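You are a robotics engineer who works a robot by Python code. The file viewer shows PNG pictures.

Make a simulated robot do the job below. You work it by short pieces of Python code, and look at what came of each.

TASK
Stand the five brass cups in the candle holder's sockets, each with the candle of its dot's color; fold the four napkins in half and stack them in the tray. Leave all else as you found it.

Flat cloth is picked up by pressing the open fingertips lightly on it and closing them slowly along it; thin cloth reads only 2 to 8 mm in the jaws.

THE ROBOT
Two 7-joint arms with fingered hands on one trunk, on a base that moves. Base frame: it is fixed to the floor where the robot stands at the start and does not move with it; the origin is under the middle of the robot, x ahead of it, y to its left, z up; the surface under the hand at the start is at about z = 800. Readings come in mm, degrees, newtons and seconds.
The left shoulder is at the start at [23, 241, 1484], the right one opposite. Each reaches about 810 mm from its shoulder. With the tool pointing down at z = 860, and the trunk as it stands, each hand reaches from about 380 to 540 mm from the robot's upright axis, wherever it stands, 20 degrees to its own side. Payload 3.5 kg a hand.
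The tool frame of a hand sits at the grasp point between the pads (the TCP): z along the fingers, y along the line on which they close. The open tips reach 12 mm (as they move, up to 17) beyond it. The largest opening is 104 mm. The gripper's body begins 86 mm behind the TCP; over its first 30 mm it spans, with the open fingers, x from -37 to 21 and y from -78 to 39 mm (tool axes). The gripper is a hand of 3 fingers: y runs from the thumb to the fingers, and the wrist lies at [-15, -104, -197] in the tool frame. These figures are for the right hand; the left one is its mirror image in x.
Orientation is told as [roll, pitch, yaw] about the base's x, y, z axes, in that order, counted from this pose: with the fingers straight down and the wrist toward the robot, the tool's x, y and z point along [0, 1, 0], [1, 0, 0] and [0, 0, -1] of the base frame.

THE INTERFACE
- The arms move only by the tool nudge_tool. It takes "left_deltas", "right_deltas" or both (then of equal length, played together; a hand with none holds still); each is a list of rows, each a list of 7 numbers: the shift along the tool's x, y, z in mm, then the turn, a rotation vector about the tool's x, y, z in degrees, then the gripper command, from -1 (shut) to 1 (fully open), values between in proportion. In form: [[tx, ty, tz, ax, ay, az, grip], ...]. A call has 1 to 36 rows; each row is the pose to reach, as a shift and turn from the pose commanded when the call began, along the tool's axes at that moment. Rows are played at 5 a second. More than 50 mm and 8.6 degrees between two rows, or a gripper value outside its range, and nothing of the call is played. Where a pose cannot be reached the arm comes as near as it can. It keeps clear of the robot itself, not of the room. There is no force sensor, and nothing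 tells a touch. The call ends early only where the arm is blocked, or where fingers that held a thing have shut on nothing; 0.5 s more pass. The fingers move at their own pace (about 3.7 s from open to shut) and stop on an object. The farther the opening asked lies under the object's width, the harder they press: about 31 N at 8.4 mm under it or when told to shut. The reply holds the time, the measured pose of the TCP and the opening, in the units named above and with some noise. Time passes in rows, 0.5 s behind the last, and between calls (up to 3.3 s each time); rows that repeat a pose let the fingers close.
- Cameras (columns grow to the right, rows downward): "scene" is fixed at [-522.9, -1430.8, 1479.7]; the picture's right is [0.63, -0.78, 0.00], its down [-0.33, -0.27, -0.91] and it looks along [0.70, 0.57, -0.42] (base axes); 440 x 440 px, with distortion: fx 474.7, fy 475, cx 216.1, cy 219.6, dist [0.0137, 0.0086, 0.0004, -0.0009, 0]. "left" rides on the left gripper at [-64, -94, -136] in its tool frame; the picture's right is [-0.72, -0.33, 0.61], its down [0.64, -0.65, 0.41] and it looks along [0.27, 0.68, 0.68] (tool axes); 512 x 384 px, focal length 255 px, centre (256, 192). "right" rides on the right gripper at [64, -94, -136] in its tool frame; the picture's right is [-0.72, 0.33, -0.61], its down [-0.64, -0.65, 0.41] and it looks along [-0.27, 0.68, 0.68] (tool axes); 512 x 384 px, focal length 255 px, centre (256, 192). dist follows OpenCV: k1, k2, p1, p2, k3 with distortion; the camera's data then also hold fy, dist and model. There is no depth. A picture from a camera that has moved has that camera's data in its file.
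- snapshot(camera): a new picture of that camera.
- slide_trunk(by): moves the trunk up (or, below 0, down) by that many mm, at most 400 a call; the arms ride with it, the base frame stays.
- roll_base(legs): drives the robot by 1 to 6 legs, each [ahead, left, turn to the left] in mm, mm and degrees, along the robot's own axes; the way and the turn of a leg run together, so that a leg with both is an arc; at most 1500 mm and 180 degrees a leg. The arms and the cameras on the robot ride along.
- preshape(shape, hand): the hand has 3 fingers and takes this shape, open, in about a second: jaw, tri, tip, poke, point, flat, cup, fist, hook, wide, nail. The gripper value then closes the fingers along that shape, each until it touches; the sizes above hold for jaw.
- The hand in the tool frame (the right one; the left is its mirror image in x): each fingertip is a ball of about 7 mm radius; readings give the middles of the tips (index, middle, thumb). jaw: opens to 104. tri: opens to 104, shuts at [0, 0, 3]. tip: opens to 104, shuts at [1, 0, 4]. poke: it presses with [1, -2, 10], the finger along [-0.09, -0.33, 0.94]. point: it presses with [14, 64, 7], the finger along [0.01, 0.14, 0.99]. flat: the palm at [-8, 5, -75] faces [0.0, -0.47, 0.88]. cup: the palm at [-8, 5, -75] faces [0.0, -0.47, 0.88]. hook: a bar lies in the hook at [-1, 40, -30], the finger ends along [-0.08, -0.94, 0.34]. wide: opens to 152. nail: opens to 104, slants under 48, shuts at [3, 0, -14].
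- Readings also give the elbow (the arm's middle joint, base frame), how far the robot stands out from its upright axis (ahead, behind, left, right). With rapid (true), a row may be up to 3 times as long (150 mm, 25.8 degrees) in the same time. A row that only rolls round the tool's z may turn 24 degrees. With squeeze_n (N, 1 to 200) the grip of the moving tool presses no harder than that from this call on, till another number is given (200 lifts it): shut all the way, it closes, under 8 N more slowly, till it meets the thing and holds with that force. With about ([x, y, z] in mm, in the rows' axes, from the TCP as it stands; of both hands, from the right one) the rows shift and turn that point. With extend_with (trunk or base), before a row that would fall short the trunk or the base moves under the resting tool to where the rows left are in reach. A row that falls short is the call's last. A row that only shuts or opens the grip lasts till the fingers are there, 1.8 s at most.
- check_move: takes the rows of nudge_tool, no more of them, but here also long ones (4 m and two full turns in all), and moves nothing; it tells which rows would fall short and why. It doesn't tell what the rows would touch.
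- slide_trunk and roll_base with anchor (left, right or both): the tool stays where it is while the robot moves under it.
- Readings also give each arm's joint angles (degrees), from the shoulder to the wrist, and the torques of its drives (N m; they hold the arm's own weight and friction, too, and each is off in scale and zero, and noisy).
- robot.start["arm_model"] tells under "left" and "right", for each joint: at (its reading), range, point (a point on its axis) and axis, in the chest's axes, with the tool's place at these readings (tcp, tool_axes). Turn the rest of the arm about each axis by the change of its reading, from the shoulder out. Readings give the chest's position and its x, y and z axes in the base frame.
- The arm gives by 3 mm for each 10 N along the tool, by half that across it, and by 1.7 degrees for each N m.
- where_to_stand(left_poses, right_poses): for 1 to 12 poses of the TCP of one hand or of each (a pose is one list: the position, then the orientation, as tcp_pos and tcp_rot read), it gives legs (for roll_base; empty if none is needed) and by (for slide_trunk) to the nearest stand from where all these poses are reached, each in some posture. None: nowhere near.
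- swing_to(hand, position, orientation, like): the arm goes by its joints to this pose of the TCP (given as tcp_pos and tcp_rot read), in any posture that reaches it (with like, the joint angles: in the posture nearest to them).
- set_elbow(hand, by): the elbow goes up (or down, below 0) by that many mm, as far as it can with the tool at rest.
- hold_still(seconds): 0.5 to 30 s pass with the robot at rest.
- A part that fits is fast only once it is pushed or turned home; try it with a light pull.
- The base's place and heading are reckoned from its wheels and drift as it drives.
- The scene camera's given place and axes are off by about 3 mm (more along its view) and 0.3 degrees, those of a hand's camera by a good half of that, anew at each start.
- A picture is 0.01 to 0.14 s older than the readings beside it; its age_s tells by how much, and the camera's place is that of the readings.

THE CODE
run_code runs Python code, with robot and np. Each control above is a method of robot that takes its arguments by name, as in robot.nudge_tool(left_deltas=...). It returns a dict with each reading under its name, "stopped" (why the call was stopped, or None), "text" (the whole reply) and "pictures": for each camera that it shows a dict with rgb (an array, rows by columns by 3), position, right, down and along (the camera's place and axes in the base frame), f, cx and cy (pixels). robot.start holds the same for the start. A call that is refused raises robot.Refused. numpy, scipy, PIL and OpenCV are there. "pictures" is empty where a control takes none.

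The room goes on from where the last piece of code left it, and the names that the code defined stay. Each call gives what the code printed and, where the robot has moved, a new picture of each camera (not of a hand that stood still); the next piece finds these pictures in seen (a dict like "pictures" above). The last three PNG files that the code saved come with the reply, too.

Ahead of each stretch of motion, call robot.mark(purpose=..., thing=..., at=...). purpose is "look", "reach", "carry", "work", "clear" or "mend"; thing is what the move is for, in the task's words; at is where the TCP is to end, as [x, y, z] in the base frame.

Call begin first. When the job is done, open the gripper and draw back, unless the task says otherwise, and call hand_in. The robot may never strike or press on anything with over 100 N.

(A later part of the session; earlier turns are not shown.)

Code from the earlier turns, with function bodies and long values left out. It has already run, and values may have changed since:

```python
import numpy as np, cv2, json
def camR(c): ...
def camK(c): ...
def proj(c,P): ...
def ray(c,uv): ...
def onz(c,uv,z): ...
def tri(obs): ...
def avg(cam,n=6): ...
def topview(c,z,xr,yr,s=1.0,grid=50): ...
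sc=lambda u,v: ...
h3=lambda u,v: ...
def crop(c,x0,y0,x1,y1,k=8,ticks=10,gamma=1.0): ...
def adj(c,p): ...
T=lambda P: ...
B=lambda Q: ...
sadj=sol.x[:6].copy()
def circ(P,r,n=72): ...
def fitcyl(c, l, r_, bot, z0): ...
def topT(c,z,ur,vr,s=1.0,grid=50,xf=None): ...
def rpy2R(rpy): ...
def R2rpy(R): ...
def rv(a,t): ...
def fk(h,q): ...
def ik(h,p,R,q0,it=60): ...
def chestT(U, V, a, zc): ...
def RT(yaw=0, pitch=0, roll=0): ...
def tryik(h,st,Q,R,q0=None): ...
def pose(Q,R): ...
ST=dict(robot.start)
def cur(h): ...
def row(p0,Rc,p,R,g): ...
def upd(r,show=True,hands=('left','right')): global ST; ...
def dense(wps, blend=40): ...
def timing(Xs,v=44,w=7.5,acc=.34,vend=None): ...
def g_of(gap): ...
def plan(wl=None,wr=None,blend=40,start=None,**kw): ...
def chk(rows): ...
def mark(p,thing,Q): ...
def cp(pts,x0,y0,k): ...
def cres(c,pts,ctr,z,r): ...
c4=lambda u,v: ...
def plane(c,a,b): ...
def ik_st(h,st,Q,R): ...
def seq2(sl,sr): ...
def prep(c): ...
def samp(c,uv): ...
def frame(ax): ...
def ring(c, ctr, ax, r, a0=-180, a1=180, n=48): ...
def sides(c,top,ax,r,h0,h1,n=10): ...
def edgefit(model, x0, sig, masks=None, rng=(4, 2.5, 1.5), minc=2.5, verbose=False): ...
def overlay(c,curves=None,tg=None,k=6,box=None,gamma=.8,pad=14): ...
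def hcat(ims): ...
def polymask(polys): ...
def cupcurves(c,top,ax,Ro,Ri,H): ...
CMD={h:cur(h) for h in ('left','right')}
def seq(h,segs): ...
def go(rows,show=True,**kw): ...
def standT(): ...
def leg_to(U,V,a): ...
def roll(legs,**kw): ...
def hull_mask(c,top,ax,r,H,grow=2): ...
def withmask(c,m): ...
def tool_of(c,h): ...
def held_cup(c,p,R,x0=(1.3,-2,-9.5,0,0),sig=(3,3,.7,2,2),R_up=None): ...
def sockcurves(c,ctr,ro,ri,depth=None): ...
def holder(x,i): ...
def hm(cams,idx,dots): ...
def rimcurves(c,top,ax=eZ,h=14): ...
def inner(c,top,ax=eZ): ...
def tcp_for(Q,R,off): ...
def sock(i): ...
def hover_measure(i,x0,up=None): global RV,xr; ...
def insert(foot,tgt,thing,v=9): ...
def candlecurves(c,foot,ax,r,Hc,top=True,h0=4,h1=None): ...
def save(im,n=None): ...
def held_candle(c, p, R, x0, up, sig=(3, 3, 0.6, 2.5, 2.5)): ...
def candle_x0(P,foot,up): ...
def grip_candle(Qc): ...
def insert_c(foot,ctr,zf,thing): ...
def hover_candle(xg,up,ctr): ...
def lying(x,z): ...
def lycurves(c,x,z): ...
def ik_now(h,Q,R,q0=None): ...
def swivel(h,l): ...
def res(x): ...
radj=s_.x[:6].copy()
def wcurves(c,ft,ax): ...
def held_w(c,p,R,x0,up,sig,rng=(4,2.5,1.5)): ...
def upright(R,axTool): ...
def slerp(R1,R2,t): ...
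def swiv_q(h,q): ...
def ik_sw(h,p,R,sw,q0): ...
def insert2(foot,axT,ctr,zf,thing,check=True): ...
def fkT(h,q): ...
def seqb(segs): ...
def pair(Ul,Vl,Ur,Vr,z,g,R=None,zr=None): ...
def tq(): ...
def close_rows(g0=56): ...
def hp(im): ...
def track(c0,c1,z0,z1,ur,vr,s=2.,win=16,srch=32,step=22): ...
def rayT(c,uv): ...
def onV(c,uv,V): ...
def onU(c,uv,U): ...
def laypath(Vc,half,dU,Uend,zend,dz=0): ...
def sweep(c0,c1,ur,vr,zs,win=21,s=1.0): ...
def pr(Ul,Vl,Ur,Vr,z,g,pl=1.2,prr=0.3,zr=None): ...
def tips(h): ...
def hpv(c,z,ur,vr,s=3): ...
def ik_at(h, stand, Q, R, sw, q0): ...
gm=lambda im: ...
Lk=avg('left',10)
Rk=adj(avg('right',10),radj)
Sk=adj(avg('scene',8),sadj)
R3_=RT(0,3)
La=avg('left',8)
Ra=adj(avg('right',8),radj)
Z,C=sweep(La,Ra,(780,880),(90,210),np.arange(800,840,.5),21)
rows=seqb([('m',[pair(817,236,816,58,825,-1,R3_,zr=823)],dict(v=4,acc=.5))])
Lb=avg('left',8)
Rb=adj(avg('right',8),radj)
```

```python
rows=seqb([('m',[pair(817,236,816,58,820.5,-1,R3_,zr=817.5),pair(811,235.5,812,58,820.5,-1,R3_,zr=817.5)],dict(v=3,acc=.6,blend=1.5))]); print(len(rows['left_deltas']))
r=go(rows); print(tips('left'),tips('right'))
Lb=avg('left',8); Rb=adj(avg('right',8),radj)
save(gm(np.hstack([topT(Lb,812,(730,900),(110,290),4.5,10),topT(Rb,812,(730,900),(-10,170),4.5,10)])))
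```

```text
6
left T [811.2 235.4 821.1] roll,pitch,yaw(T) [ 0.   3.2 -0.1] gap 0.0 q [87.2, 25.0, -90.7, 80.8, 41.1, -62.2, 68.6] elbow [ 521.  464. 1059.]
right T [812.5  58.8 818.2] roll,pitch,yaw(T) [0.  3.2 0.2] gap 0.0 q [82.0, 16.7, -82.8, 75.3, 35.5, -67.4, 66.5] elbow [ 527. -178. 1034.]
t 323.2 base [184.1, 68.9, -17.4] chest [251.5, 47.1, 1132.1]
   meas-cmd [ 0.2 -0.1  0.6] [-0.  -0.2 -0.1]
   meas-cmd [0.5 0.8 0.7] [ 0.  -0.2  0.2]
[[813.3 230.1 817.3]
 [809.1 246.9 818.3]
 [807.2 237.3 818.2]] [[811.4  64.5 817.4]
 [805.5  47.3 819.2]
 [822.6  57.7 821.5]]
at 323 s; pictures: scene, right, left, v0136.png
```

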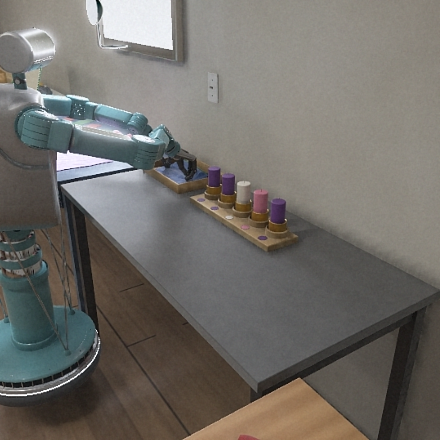

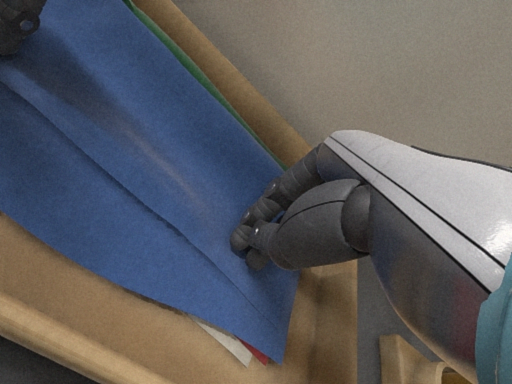

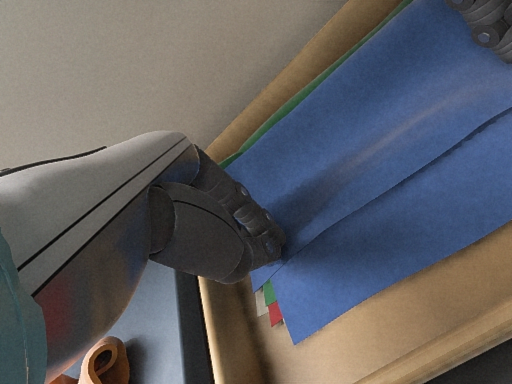

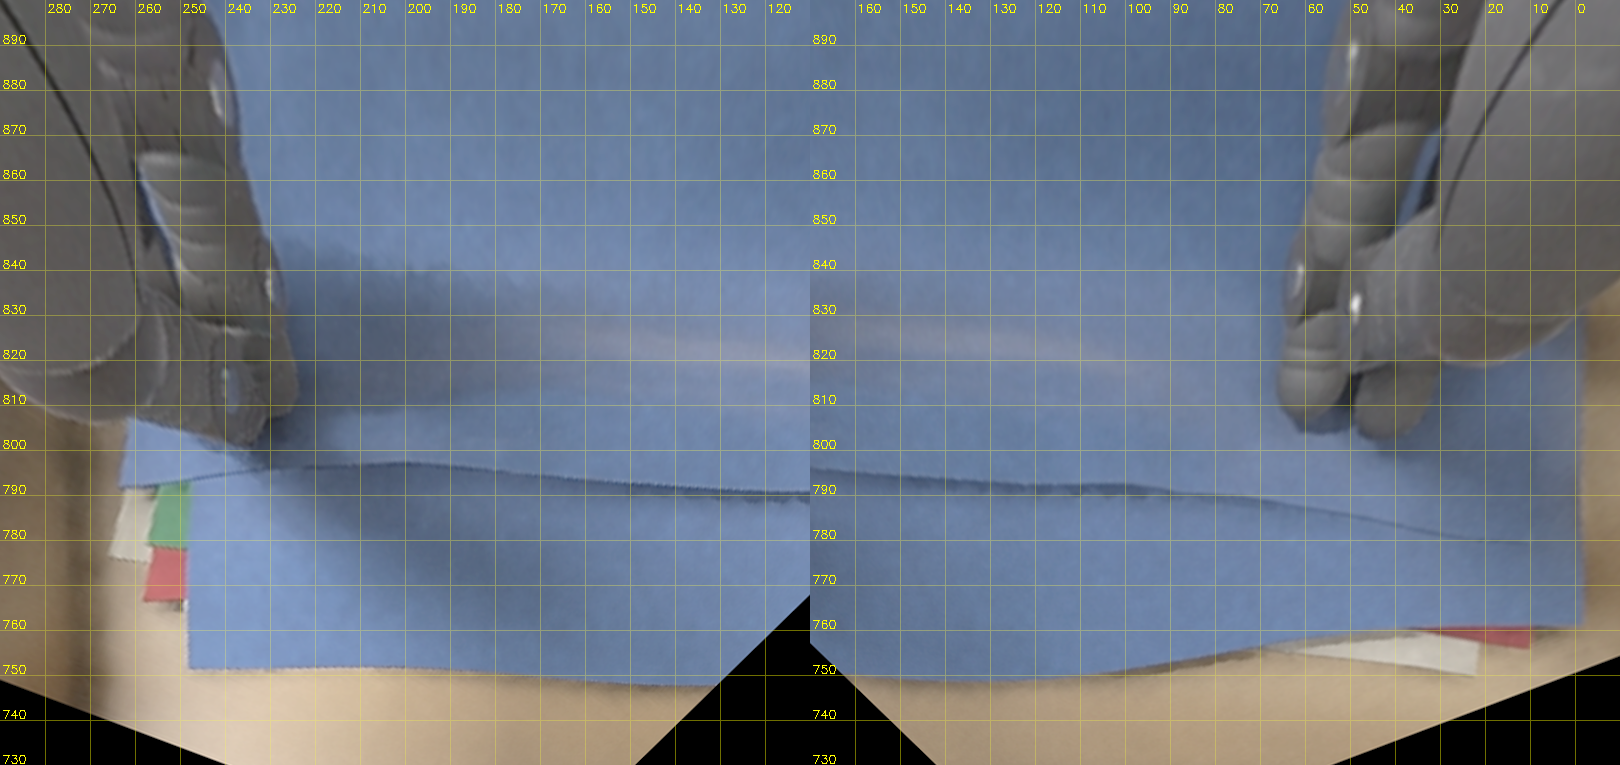

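```python
print(T(CMD['left'][0]).round(1),T(CMD['right'][0]).round(1),ST['t'])
rows=seqb([('m',[pair(797,233,806,57,820.7,-1,R3_,zr=817.8)],dict(v=3,acc=.6))]); print(len(rows['left_deltas']))
r=go(rows); print(tips('left'),tips('right'))
Lb=avg('left',8); Rb=adj(avg('right',8),radj); Sk=adj(avg('scene',8),sadj)
save(gm(np.hstack([topT(Lb,812,(730,940),(110,290),4,10),topT(Rb,812,(730,940),(-10,170),4,10)])))
save(crop(Sk,130,130,230,200,10,10,0.8))
```

```text
[811.  235.5 820.5] [812.   58.  817.5] 323.2
7
left T [797.  233.1 821.3] roll,pitch,yaw(T) [ 0.   3.2 -0.1] gap 0.0 q [86.8, 26.4, -90.7, 85.1, 39.7, -64.4, 70.9] elbow [ 518.  471. 1058.]
right T [806.9  57.4 818.4] roll,pitch,yaw(T) [0.  3.2 0.1] gap 0.0 q [81.7, 17.6, -82.8, 77.4, 35.1, -68.4, 67.3] elbow [ 527. -182. 1033.]
t 324.8 base [184.1, 68.9, -17.4] chest [251.5, 47.1, 1132.1]
   meas-cmd [0.  0.1 0.6] [-0.  -0.2 -0.1]
   meas-cmd [0.9 0.4 0.6] [ 0.  -0.2  0.1]
[[799.1 227.8 817.5]
 [794.9 244.6 818.5]
 [793.  235.  818.4]] [[805.8  63.1 817.6]
 [799.9  45.9 819.4]
 [817.   56.2 821.7]]
at 325 s; pictures: scene, right, left, v0137.png, v0138.png
```

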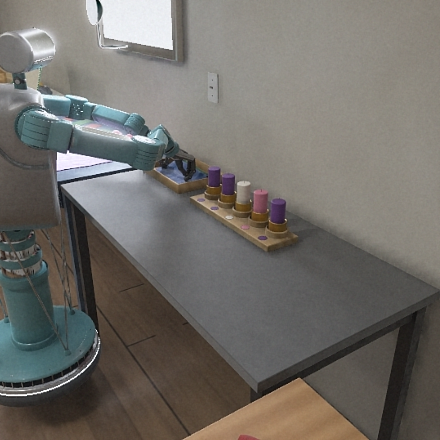

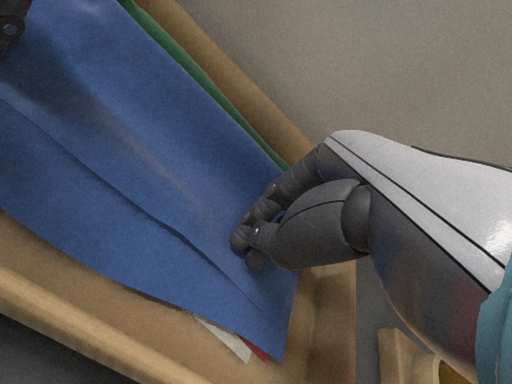

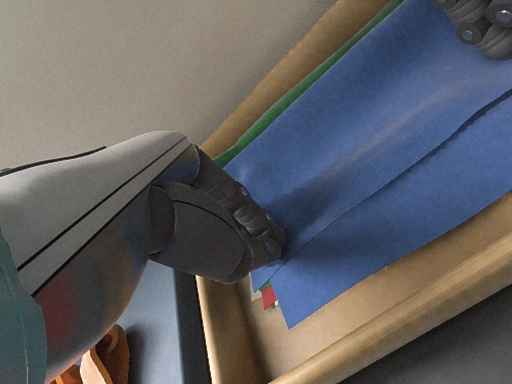

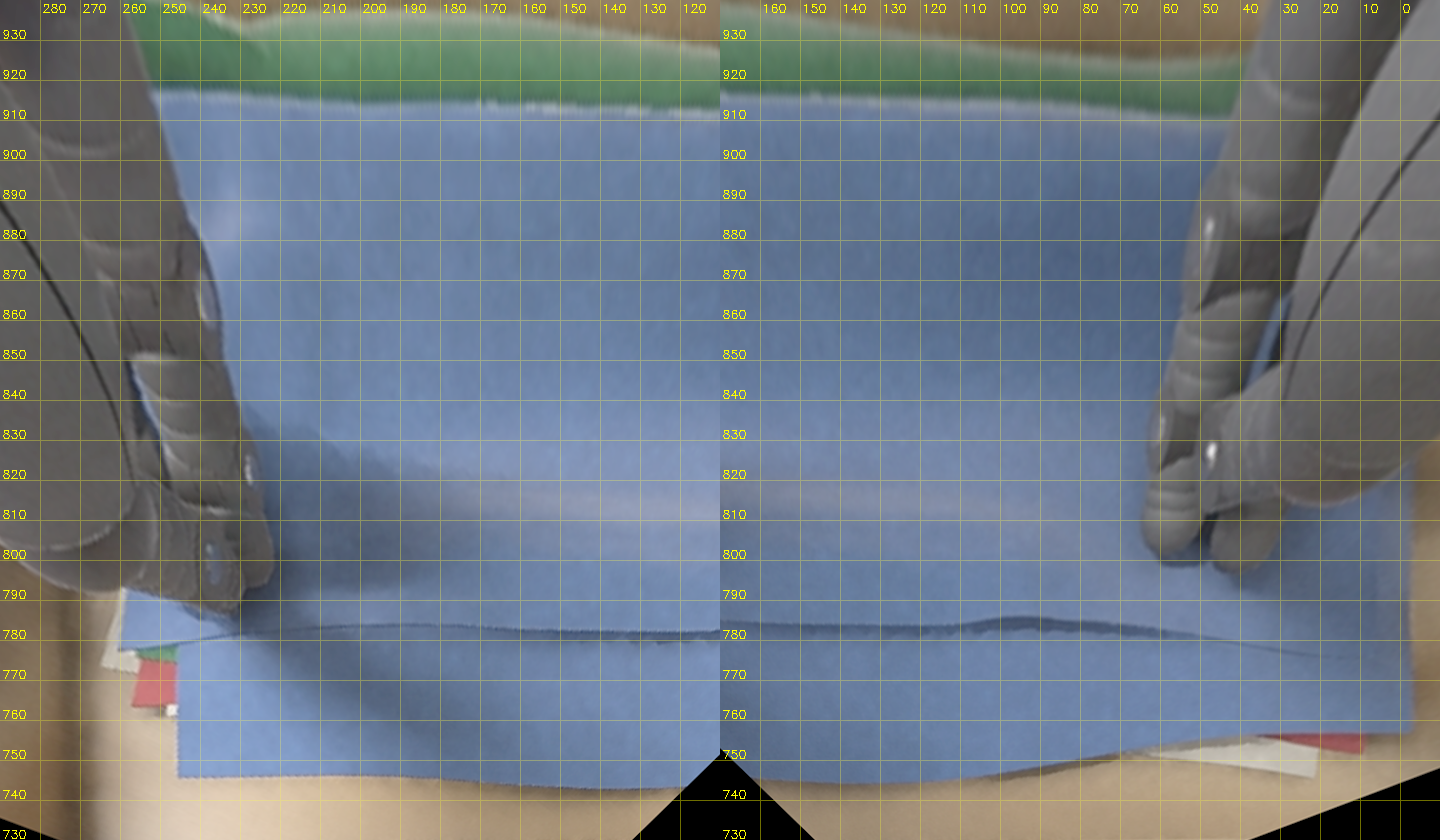

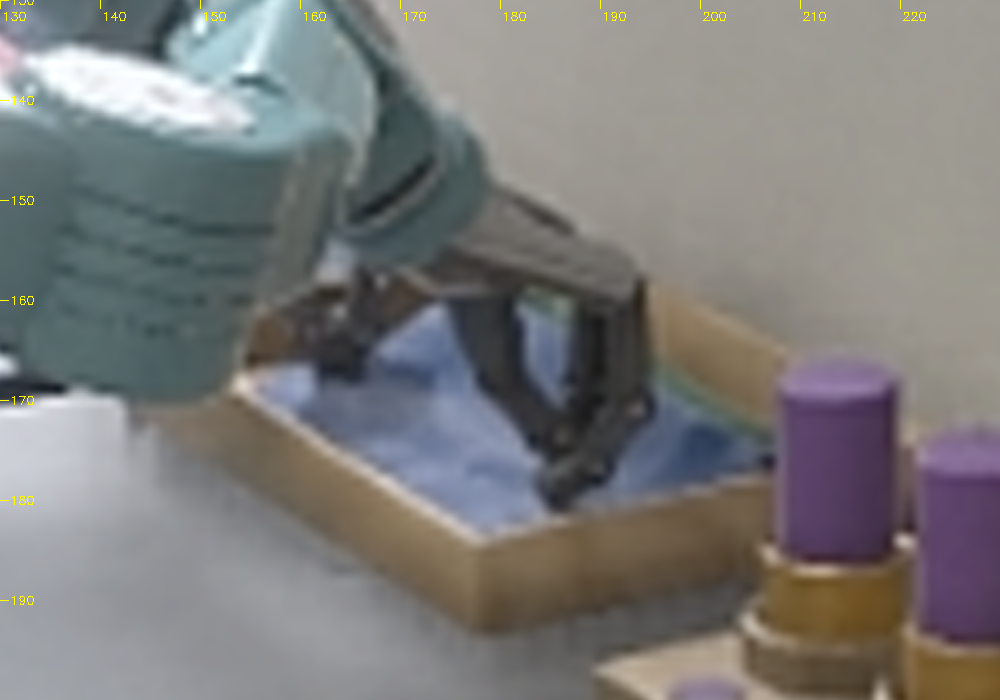

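```python
rows=seqb([('m',[pair(797,233,806,57,821.5,-1,R3_,zr=818.8),pair(785,228,800,55,821.5,-1,R3_,zr=818.8)],dict(v=3,acc=.6,blend=.5))]); print(len(rows['left_deltas']))
r=go(rows); print(tips('left'),tips('right'))
Lb=avg('left',8); Rb=adj(avg('right',8),radj)
save(gm(np.hstack([topT(Lb,812,(710,920),(110,290),4,10),topT(Rb,812,(710,920),(-10,170),4,10)])))
```

```text
7
left T [785.5 228.1 821.9] roll,pitch,yaw(T) [ 0.   3.1 -0.1] gap 0.0 q [86.5, 26.9, -90.6, 88.2, 38.6, -66.4, 72.8] elbow [ 517.  473. 1056.]
right T [800.8  55.5 819.4] roll,pitch,yaw(T) [0.  3.1 0.1] gap 0.0 q [81.5, 18.6, -82.7, 79.7, 34.7, -69.4, 68.1] elbow [ 525. -188. 1032.]
t 326.5 base [184.1, 68.9, -17.4] chest [251.7, 47.0, 1132.0]
   meas-cmd [0.5 0.1 0.4] [-0.  -0.1 -0.1]
   meas-cmd [0.8 0.5 0.6] [ 0.  -0.1  0.1]
[[787.6 222.8 818.1]
 [783.4 239.6 819.1]
 [781.5 230.  819. ]] [[799.6  61.2 818.6]
 [793.7  44.  820.4]
 [810.8  54.4 822.6]]
at 326 s; pictures: scene, right, left, v0139.png
```

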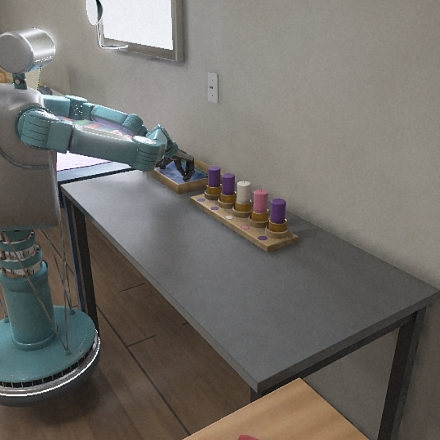

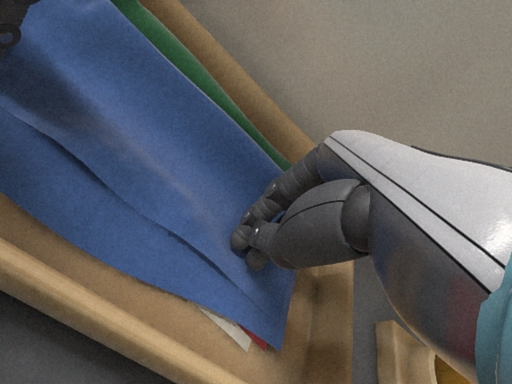

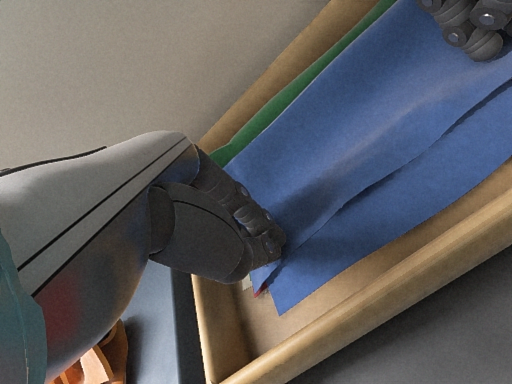

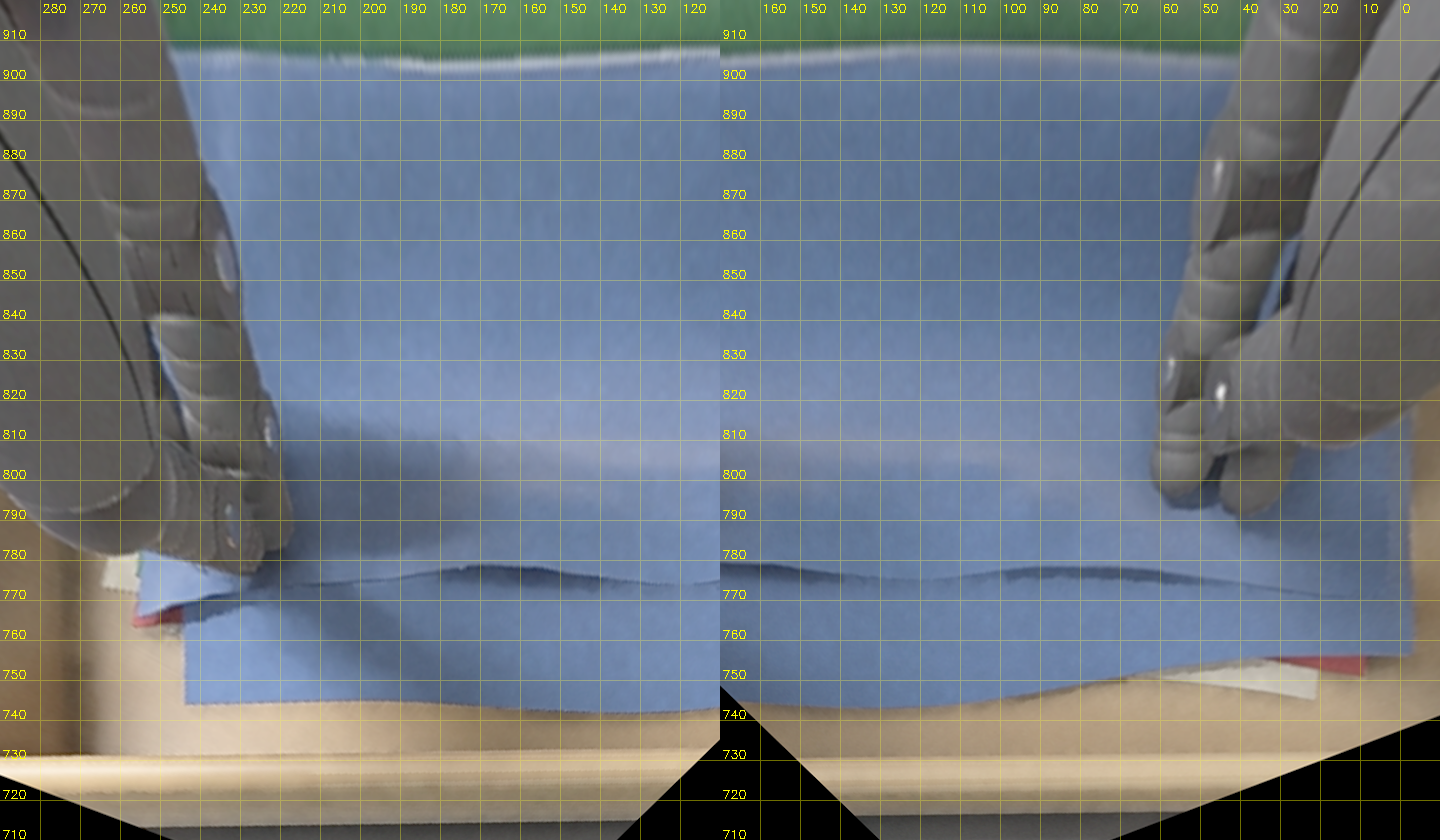

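```python
rows=seqb([('m',[pair(779,227,794,55,821.5,-1,R3_,zr=818.8)],dict(v=3,acc=.6))])
r=go(rows)
mark('clear','blue napkin',[690,135,965])
rows=seqb([('m',[pair(779,228,792,52,862,-1,R3_),pair(765,232,772,42,915,-0.4,R3_),pair(690,240,690,26,965,1,RT(0,4))],dict(v=32,blend=35))])
r=go(rows)
Lk=avg('left',12); Rk=adj(avg('right',12),radj); Sk=adj(avg('scene',12),sadj)
save(gm(np.hstack([topT(Lk,812,(700,950),(-60,320),2.2,25),topT(Rk,812,(700,950),(-60,320),2.2,25)])))
save(crop(Sk,130,130,310,260,8,10,0.8))
```

```text
left T [779.1 226.8 821.5] roll,pitch,yaw(T) [ 0.   3.2 -0.1] gap 0.0 q [87.1, 27.4, -91.8, 90.0, 38.4, -66.8, 74.5] elbow [ 516.  475. 1059.]
right T [794.3  55.3 819.3] roll,pitch,yaw(T) [-0.1  3.2  0.1] gap 0.0 q [81.2, 19.4, -82.8, 81.8, 34.2, -70.4, 69.0] elbow [ 523. -192. 1031.]
t 327.6 base [184.1, 68.9, -17.4] chest [251.7, 47.0, 1131.9]
   meas-cmd [ 0.1 -0.2  0. ] [-0.  -0.2 -0.1]
   meas-cmd [0.3 0.3 0.5] [-0.1 -0.2  0.1]
left T [690.  240.5 964.6] roll,pitch,yaw(T) [-0.2  3.8 -0. ] gap 54.1 q [100.3, 37.9, -83.6, 118.7, 52.0, -88.0, 79.5] elbow [ 500.  525. 1127.]
right T [689.8  25.7 965. ] roll,pitch,yaw(T) [ 0.   4.1 -0.2] gap 59.7 q [92.7, 32.4, -75.1, 117.3, 47.2, -95.5, 77.4] elbow [ 515. -256. 1095.]
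t 329.8 base [184.1, 68.9, -17.4] chest [251.8, 47.0, 1131.8]
   meas-cmd [-0.   0.5 -0.4] [-0.2  0.2 -0. ]
   meas-cmd [-0.2 -0.3  0. ] [-0.  -0.1 -0.2]
at 330 s; pictures: scene, right, left, v0140.png, v0141.png
```

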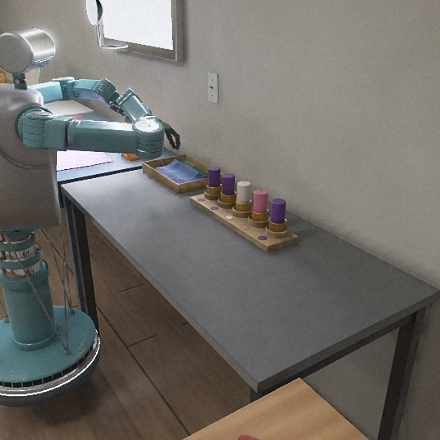

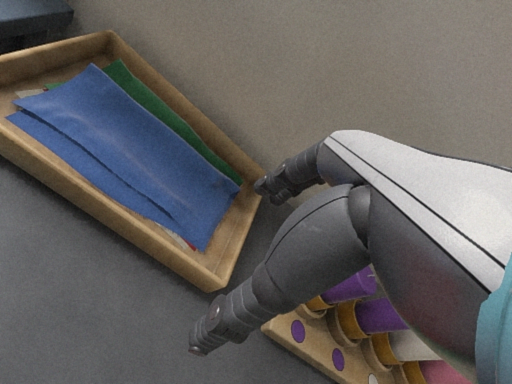

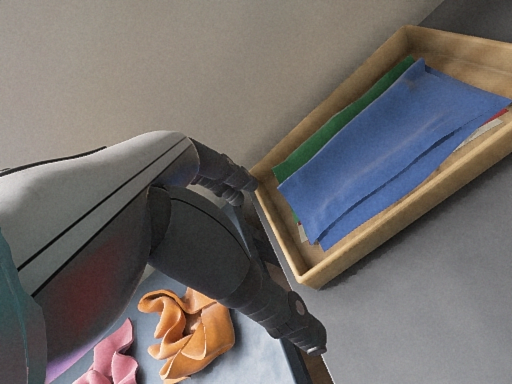

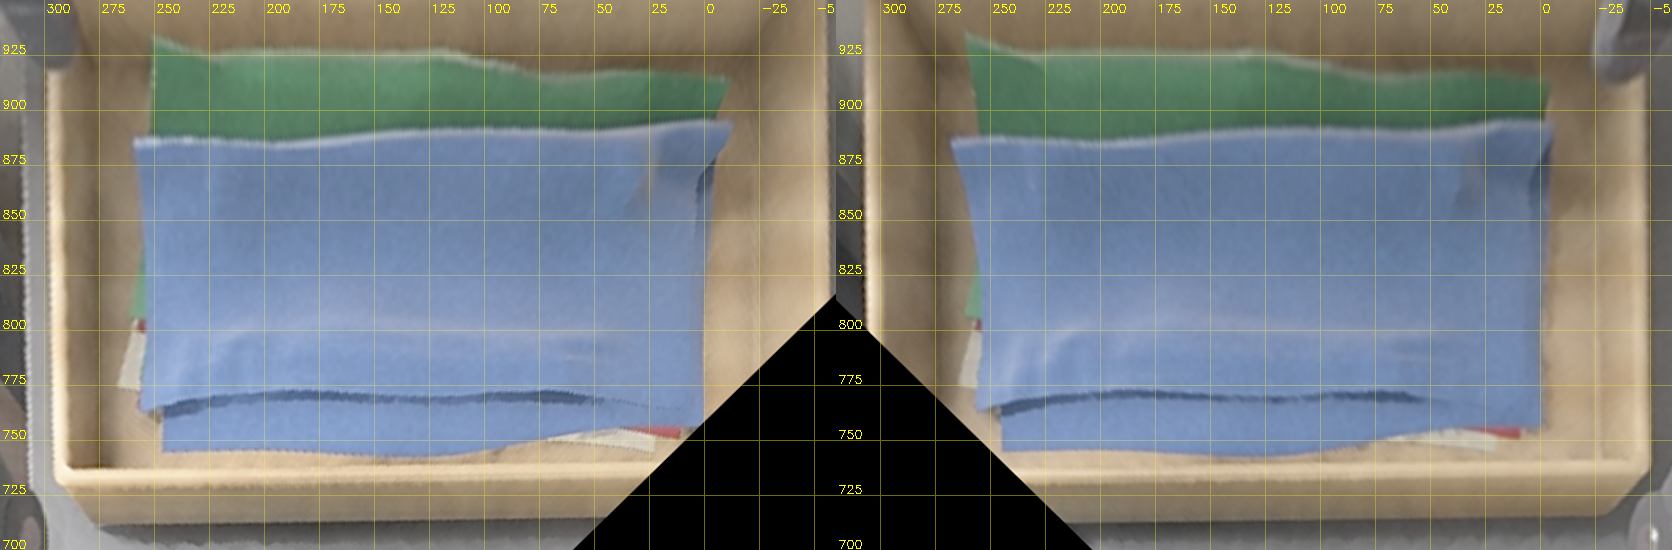

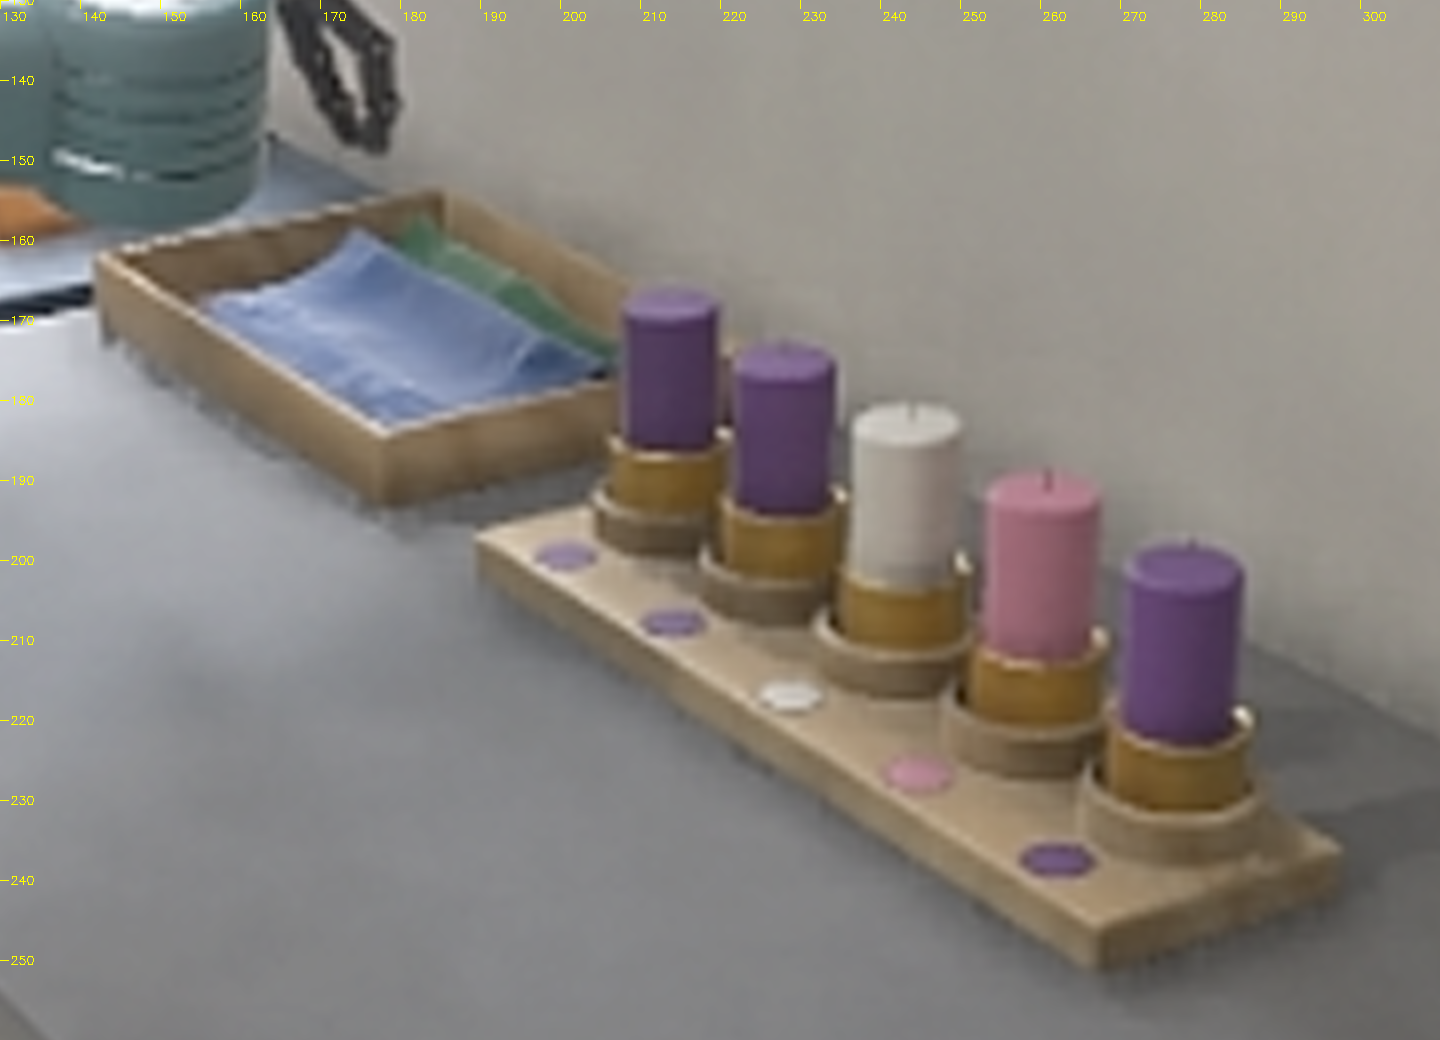

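```python
Lk=avg('left',12); Rk=adj(avg('right',12),radj)
save(np.hstack([crop(Lk,262,145,362,260,8,10,.7),crop(Rk,0,45,135,160,8,10,.7)]))
save(np.hstack([crop(Lk,395,45,512,150,8,10,.7),crop(Rk,150,160,260,265,8,10,.7)]))
print(ST['left_finger_gap'],robot.snapshot(camera='scene').get('left_finger_gap'))
```

```text
54.1 None
at 330 s; pictures: v0142.png, v0143.png
```

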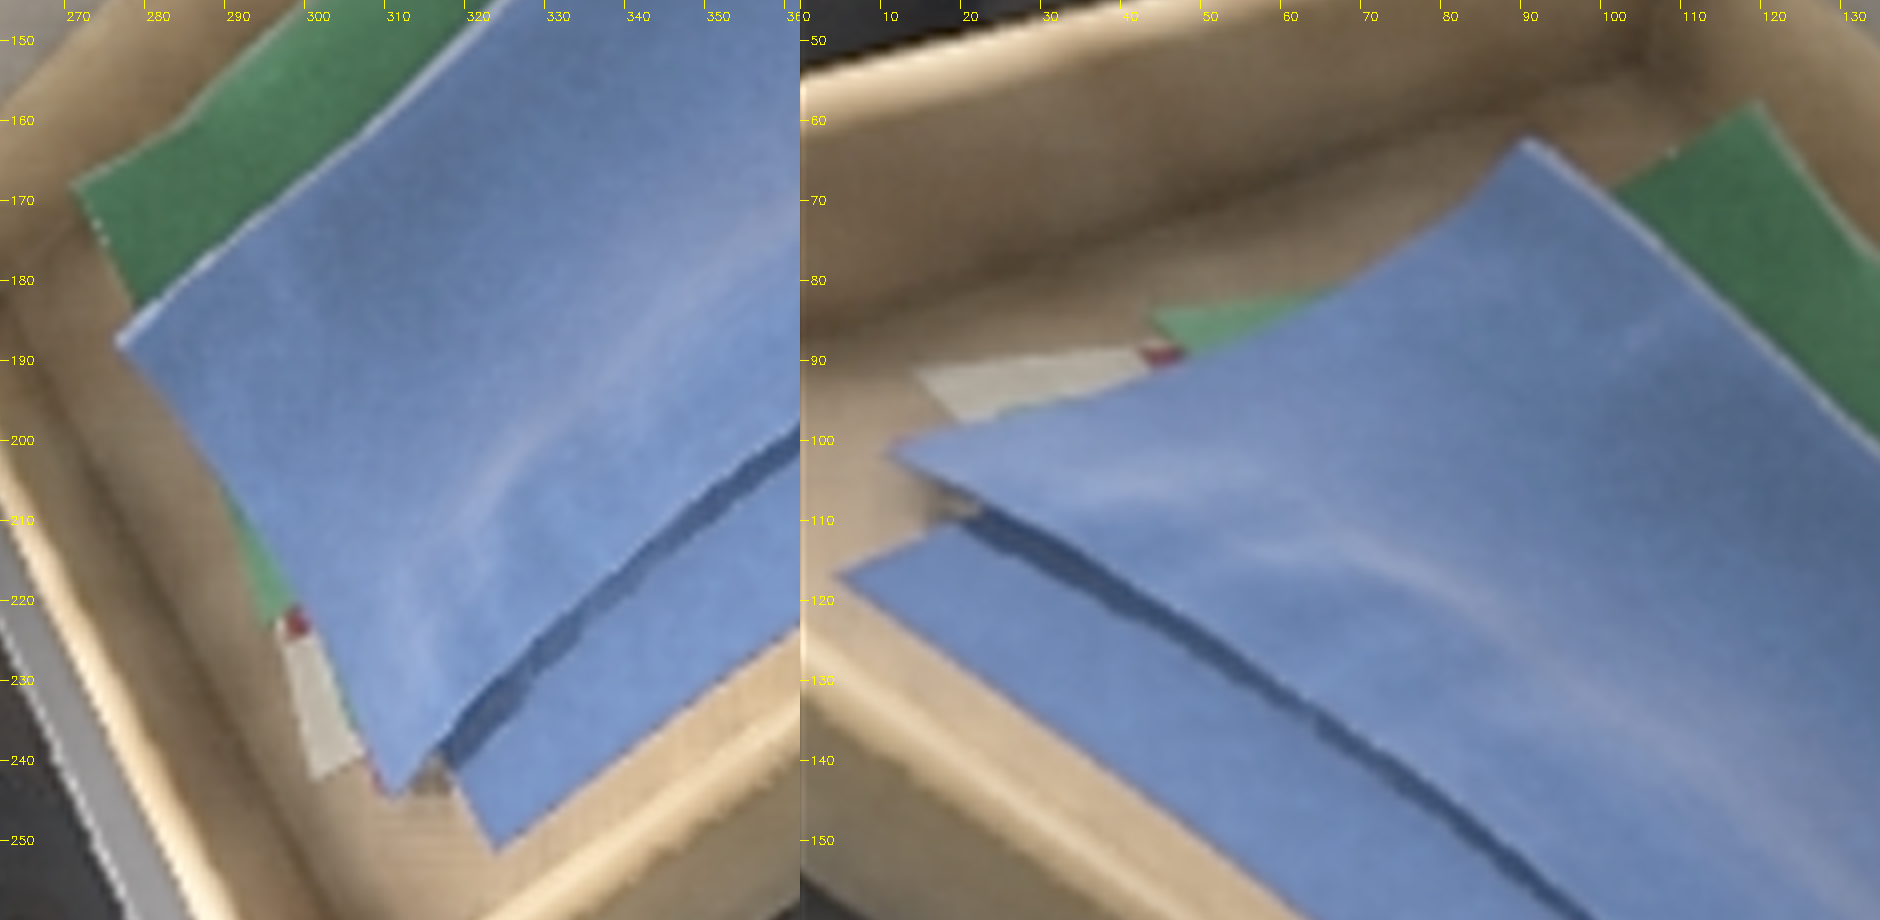

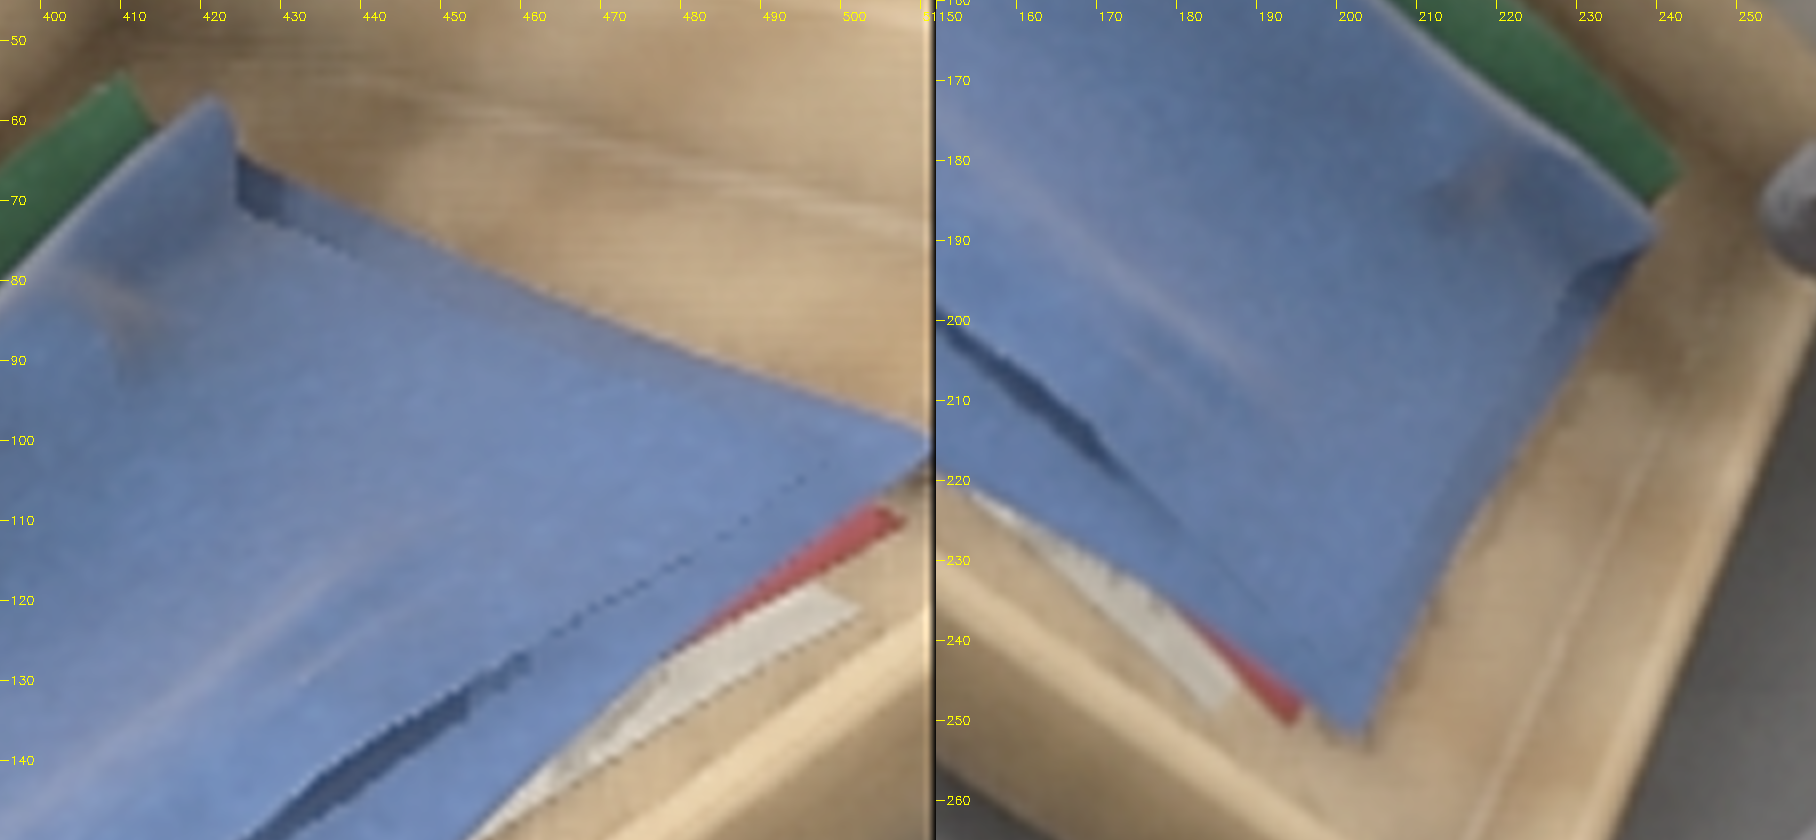

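```python
for n,a,b in [('blue fold L',(276.3,187.7),(90.7,61.8)),('green fold L',(271,168.3),(119.3,57.7)),('blue top L',(311,245),(11,101.7)),('blue bot L',(324,251.7),(4,117)),
  ('green top L',(294.3,224),(43.3,84.2)),('red bot L',(298.3,225.3),(42,88.7)),('beige bot L',(301.3,243),(14,91.2)),
  ('blue fold R',(421.7,56.3),(240.3,188.3)),('green fold R',(410.5,53.5),(243.7,181)),('blue bot R',(513.5,100.5),(203.3,253.3)),('red top R',(508.5,110),(194.5,251.3)),('beige bot R',(502.7,121.3),(184.7,249.3))]:
    P,e=tri([(Lk,a),(Rk,b)]); print(n,T(P).round(0),np.round(e,1).tolist())
for uv,V in[((174.5,158.7),243),((182.3,157),240)]: print(onV(Sk,uv,V).round())
# anything else changed? compare with the start picture
S0=robot.start['pictures']['scene']; Sn=avg('scene',10)
save(np.hstack([crop(S0,0,0,440,440,2,0),crop(Sn,0,0,440,440,2,0)]))
```

```text
blue fold L [858. 252. 838.] [[0.0, 0.0], [0.0, -0.0]]
green fold L [898. 243. 841.] [[-0.2, -0.2], [-0.2, 0.2]]
blue top L [764. 257. 810.] [[-0.1, -0.1], [-0.2, 0.1]]
blue bot L [748. 248. 806.] [[-0.1, -0.1], [-0.1, 0.1]]
green top L [808. 264. 809.] [[-0.1, -0.2], [-0.2, 0.2]]
red bot L [802. 259. 809.] [[-0.1, -0.2], [-0.2, 0.2]]
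beige bot L [779. 269. 805.] [[-0.3, -0.4], [-0.5, 0.4]]
blue fold R [867.   3. 836.] [[0.1, 0.1], [0.1, -0.1]]
green fold R [886.   3. 836.] [[0.1, 0.1], [0.1, -0.1]]
blue bot R [762.  -6. 801.] [[0.2, 0.1], [0.1, -0.1]]
red top R [755.   7. 804.] [[0.2, 0.1], [0.1, -0.1]]
beige bot R [749.  19. 804.] [[-0.0, -0.0], [-0.0, 0.0]]
[867. 243. 838.]
[904. 240. 840.]
at 330 s; pictures: v0144.png
```

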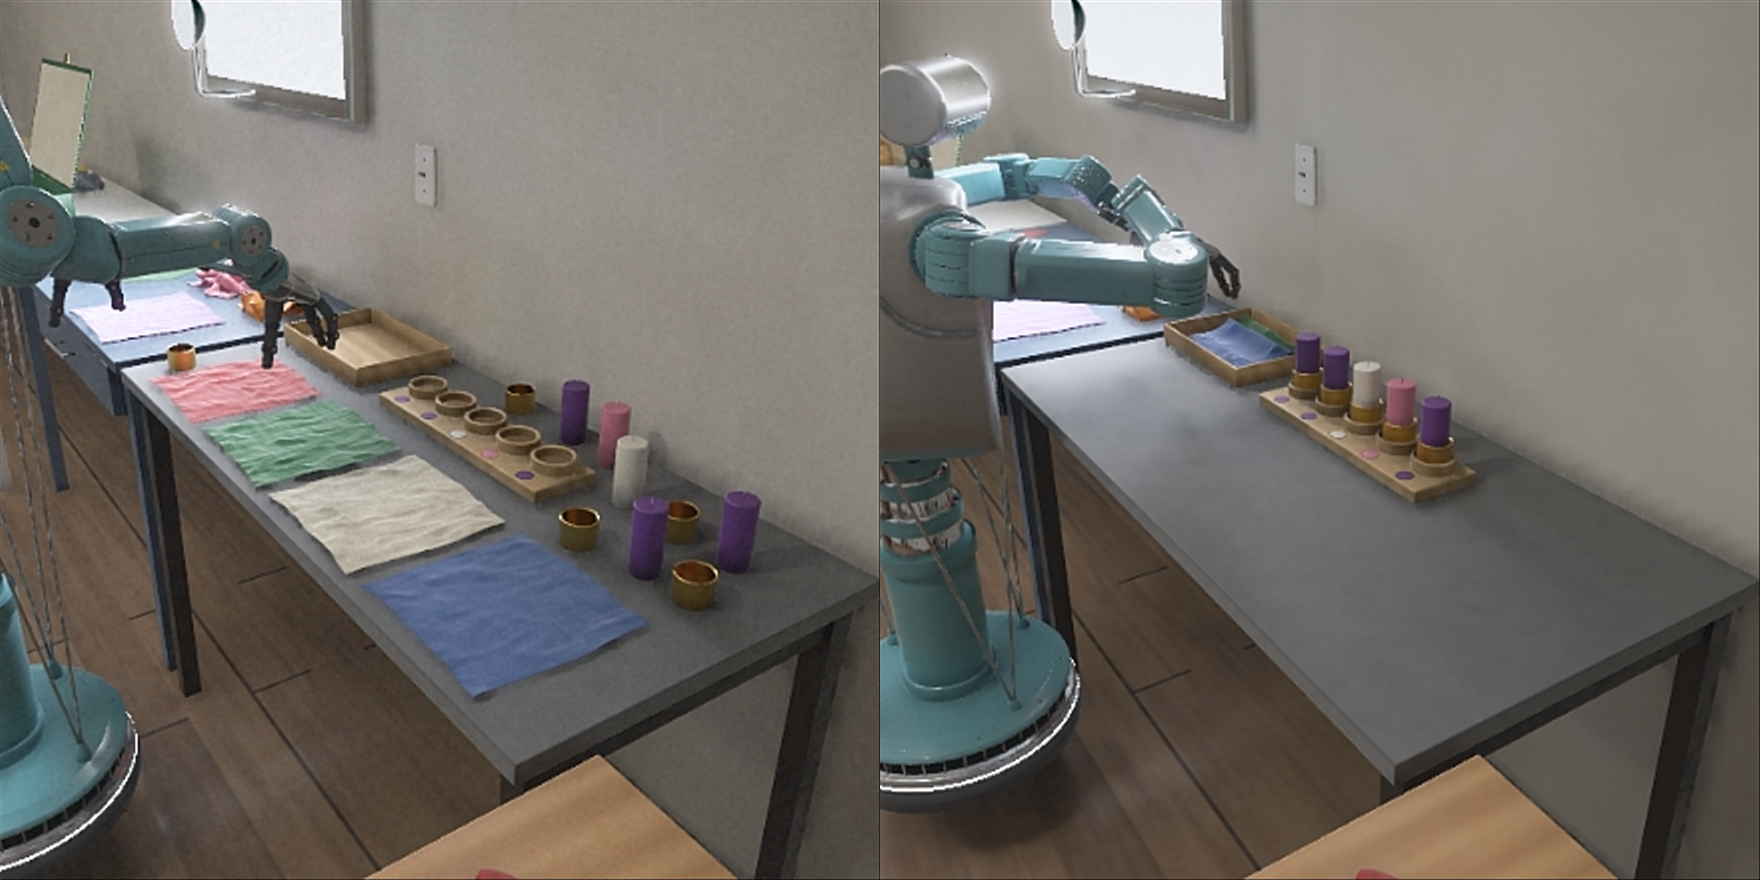

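```python
mark('clear','napkins in the tray',[590,133,965])
r=roll([[-100.0,0.0,0.0]])
Sk=adj(avg('scene',12),sadj)
save(crop(Sk,125,125,310,260,8,0,0.85))
```

```text
left T [591.1 238.8 964.9] roll,pitch,yaw(T) [-0.1  3.8 -0.1] gap 99.2 q [100.4, 37.8, -83.6, 118.7, 52.1, -88.0, 79.4] elbow [ 400.  524. 1127.]
right T [590.7  24.7 964.8] roll,pitch,yaw(T) [-0.   4.  -0.2] gap 103.0 q [92.7, 32.3, -75.1, 117.1, 47.3, -95.5, 77.4] elbow [ 414. -258. 1095.]
t 332.1 base [92.2, 98.3, -18.0] chest [156.9, 76.1, 1131.7]
stand [ 58.2 121.6  -0.4] stands out [610.0, 240.0, 460.0, 440.0]
at 332 s; pictures: scene, right, left, v0145.png
```

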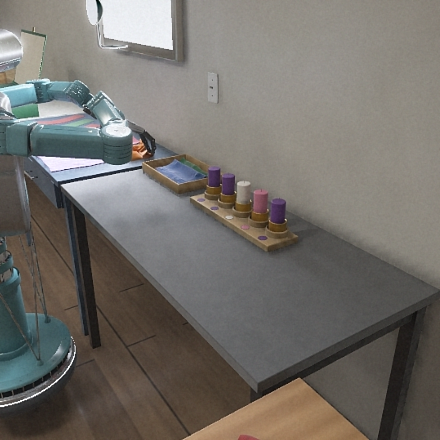

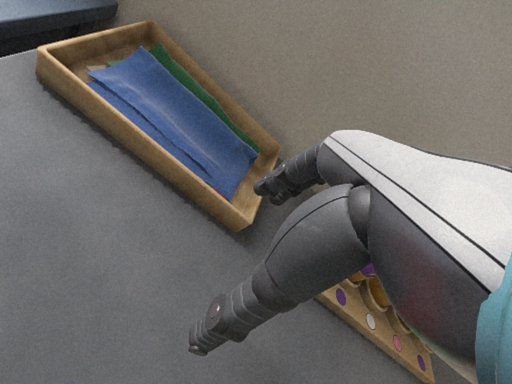

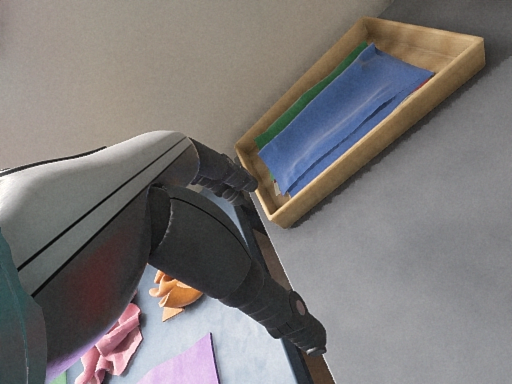

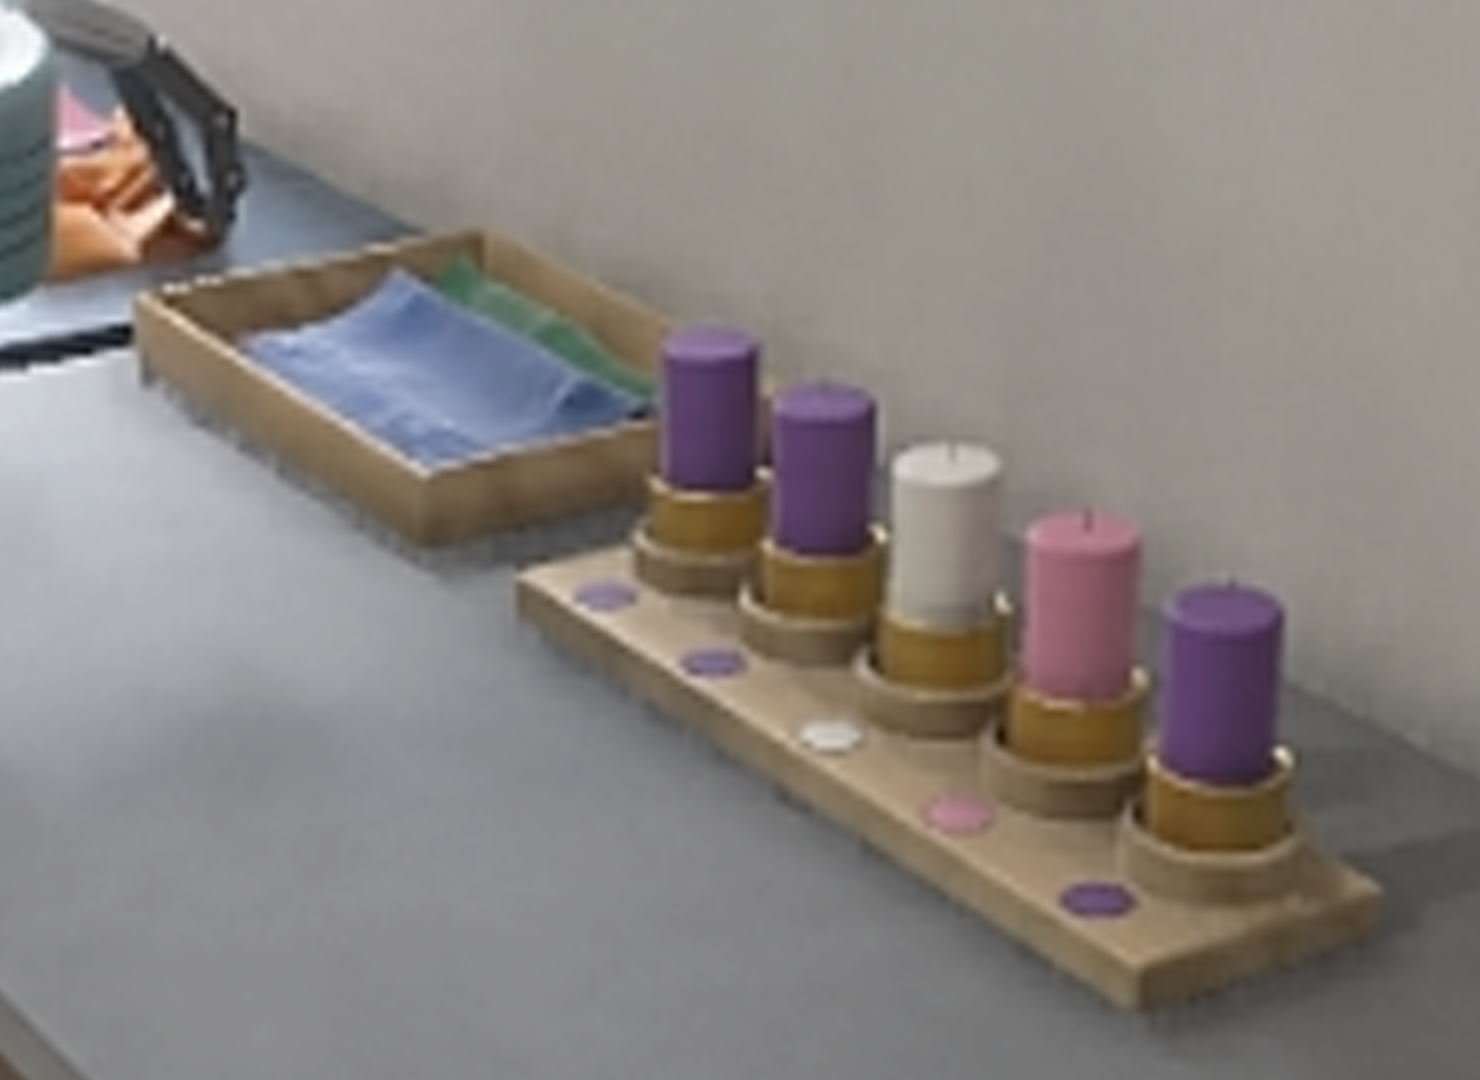

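Request:
hand_in()

```text
Handed in.
```

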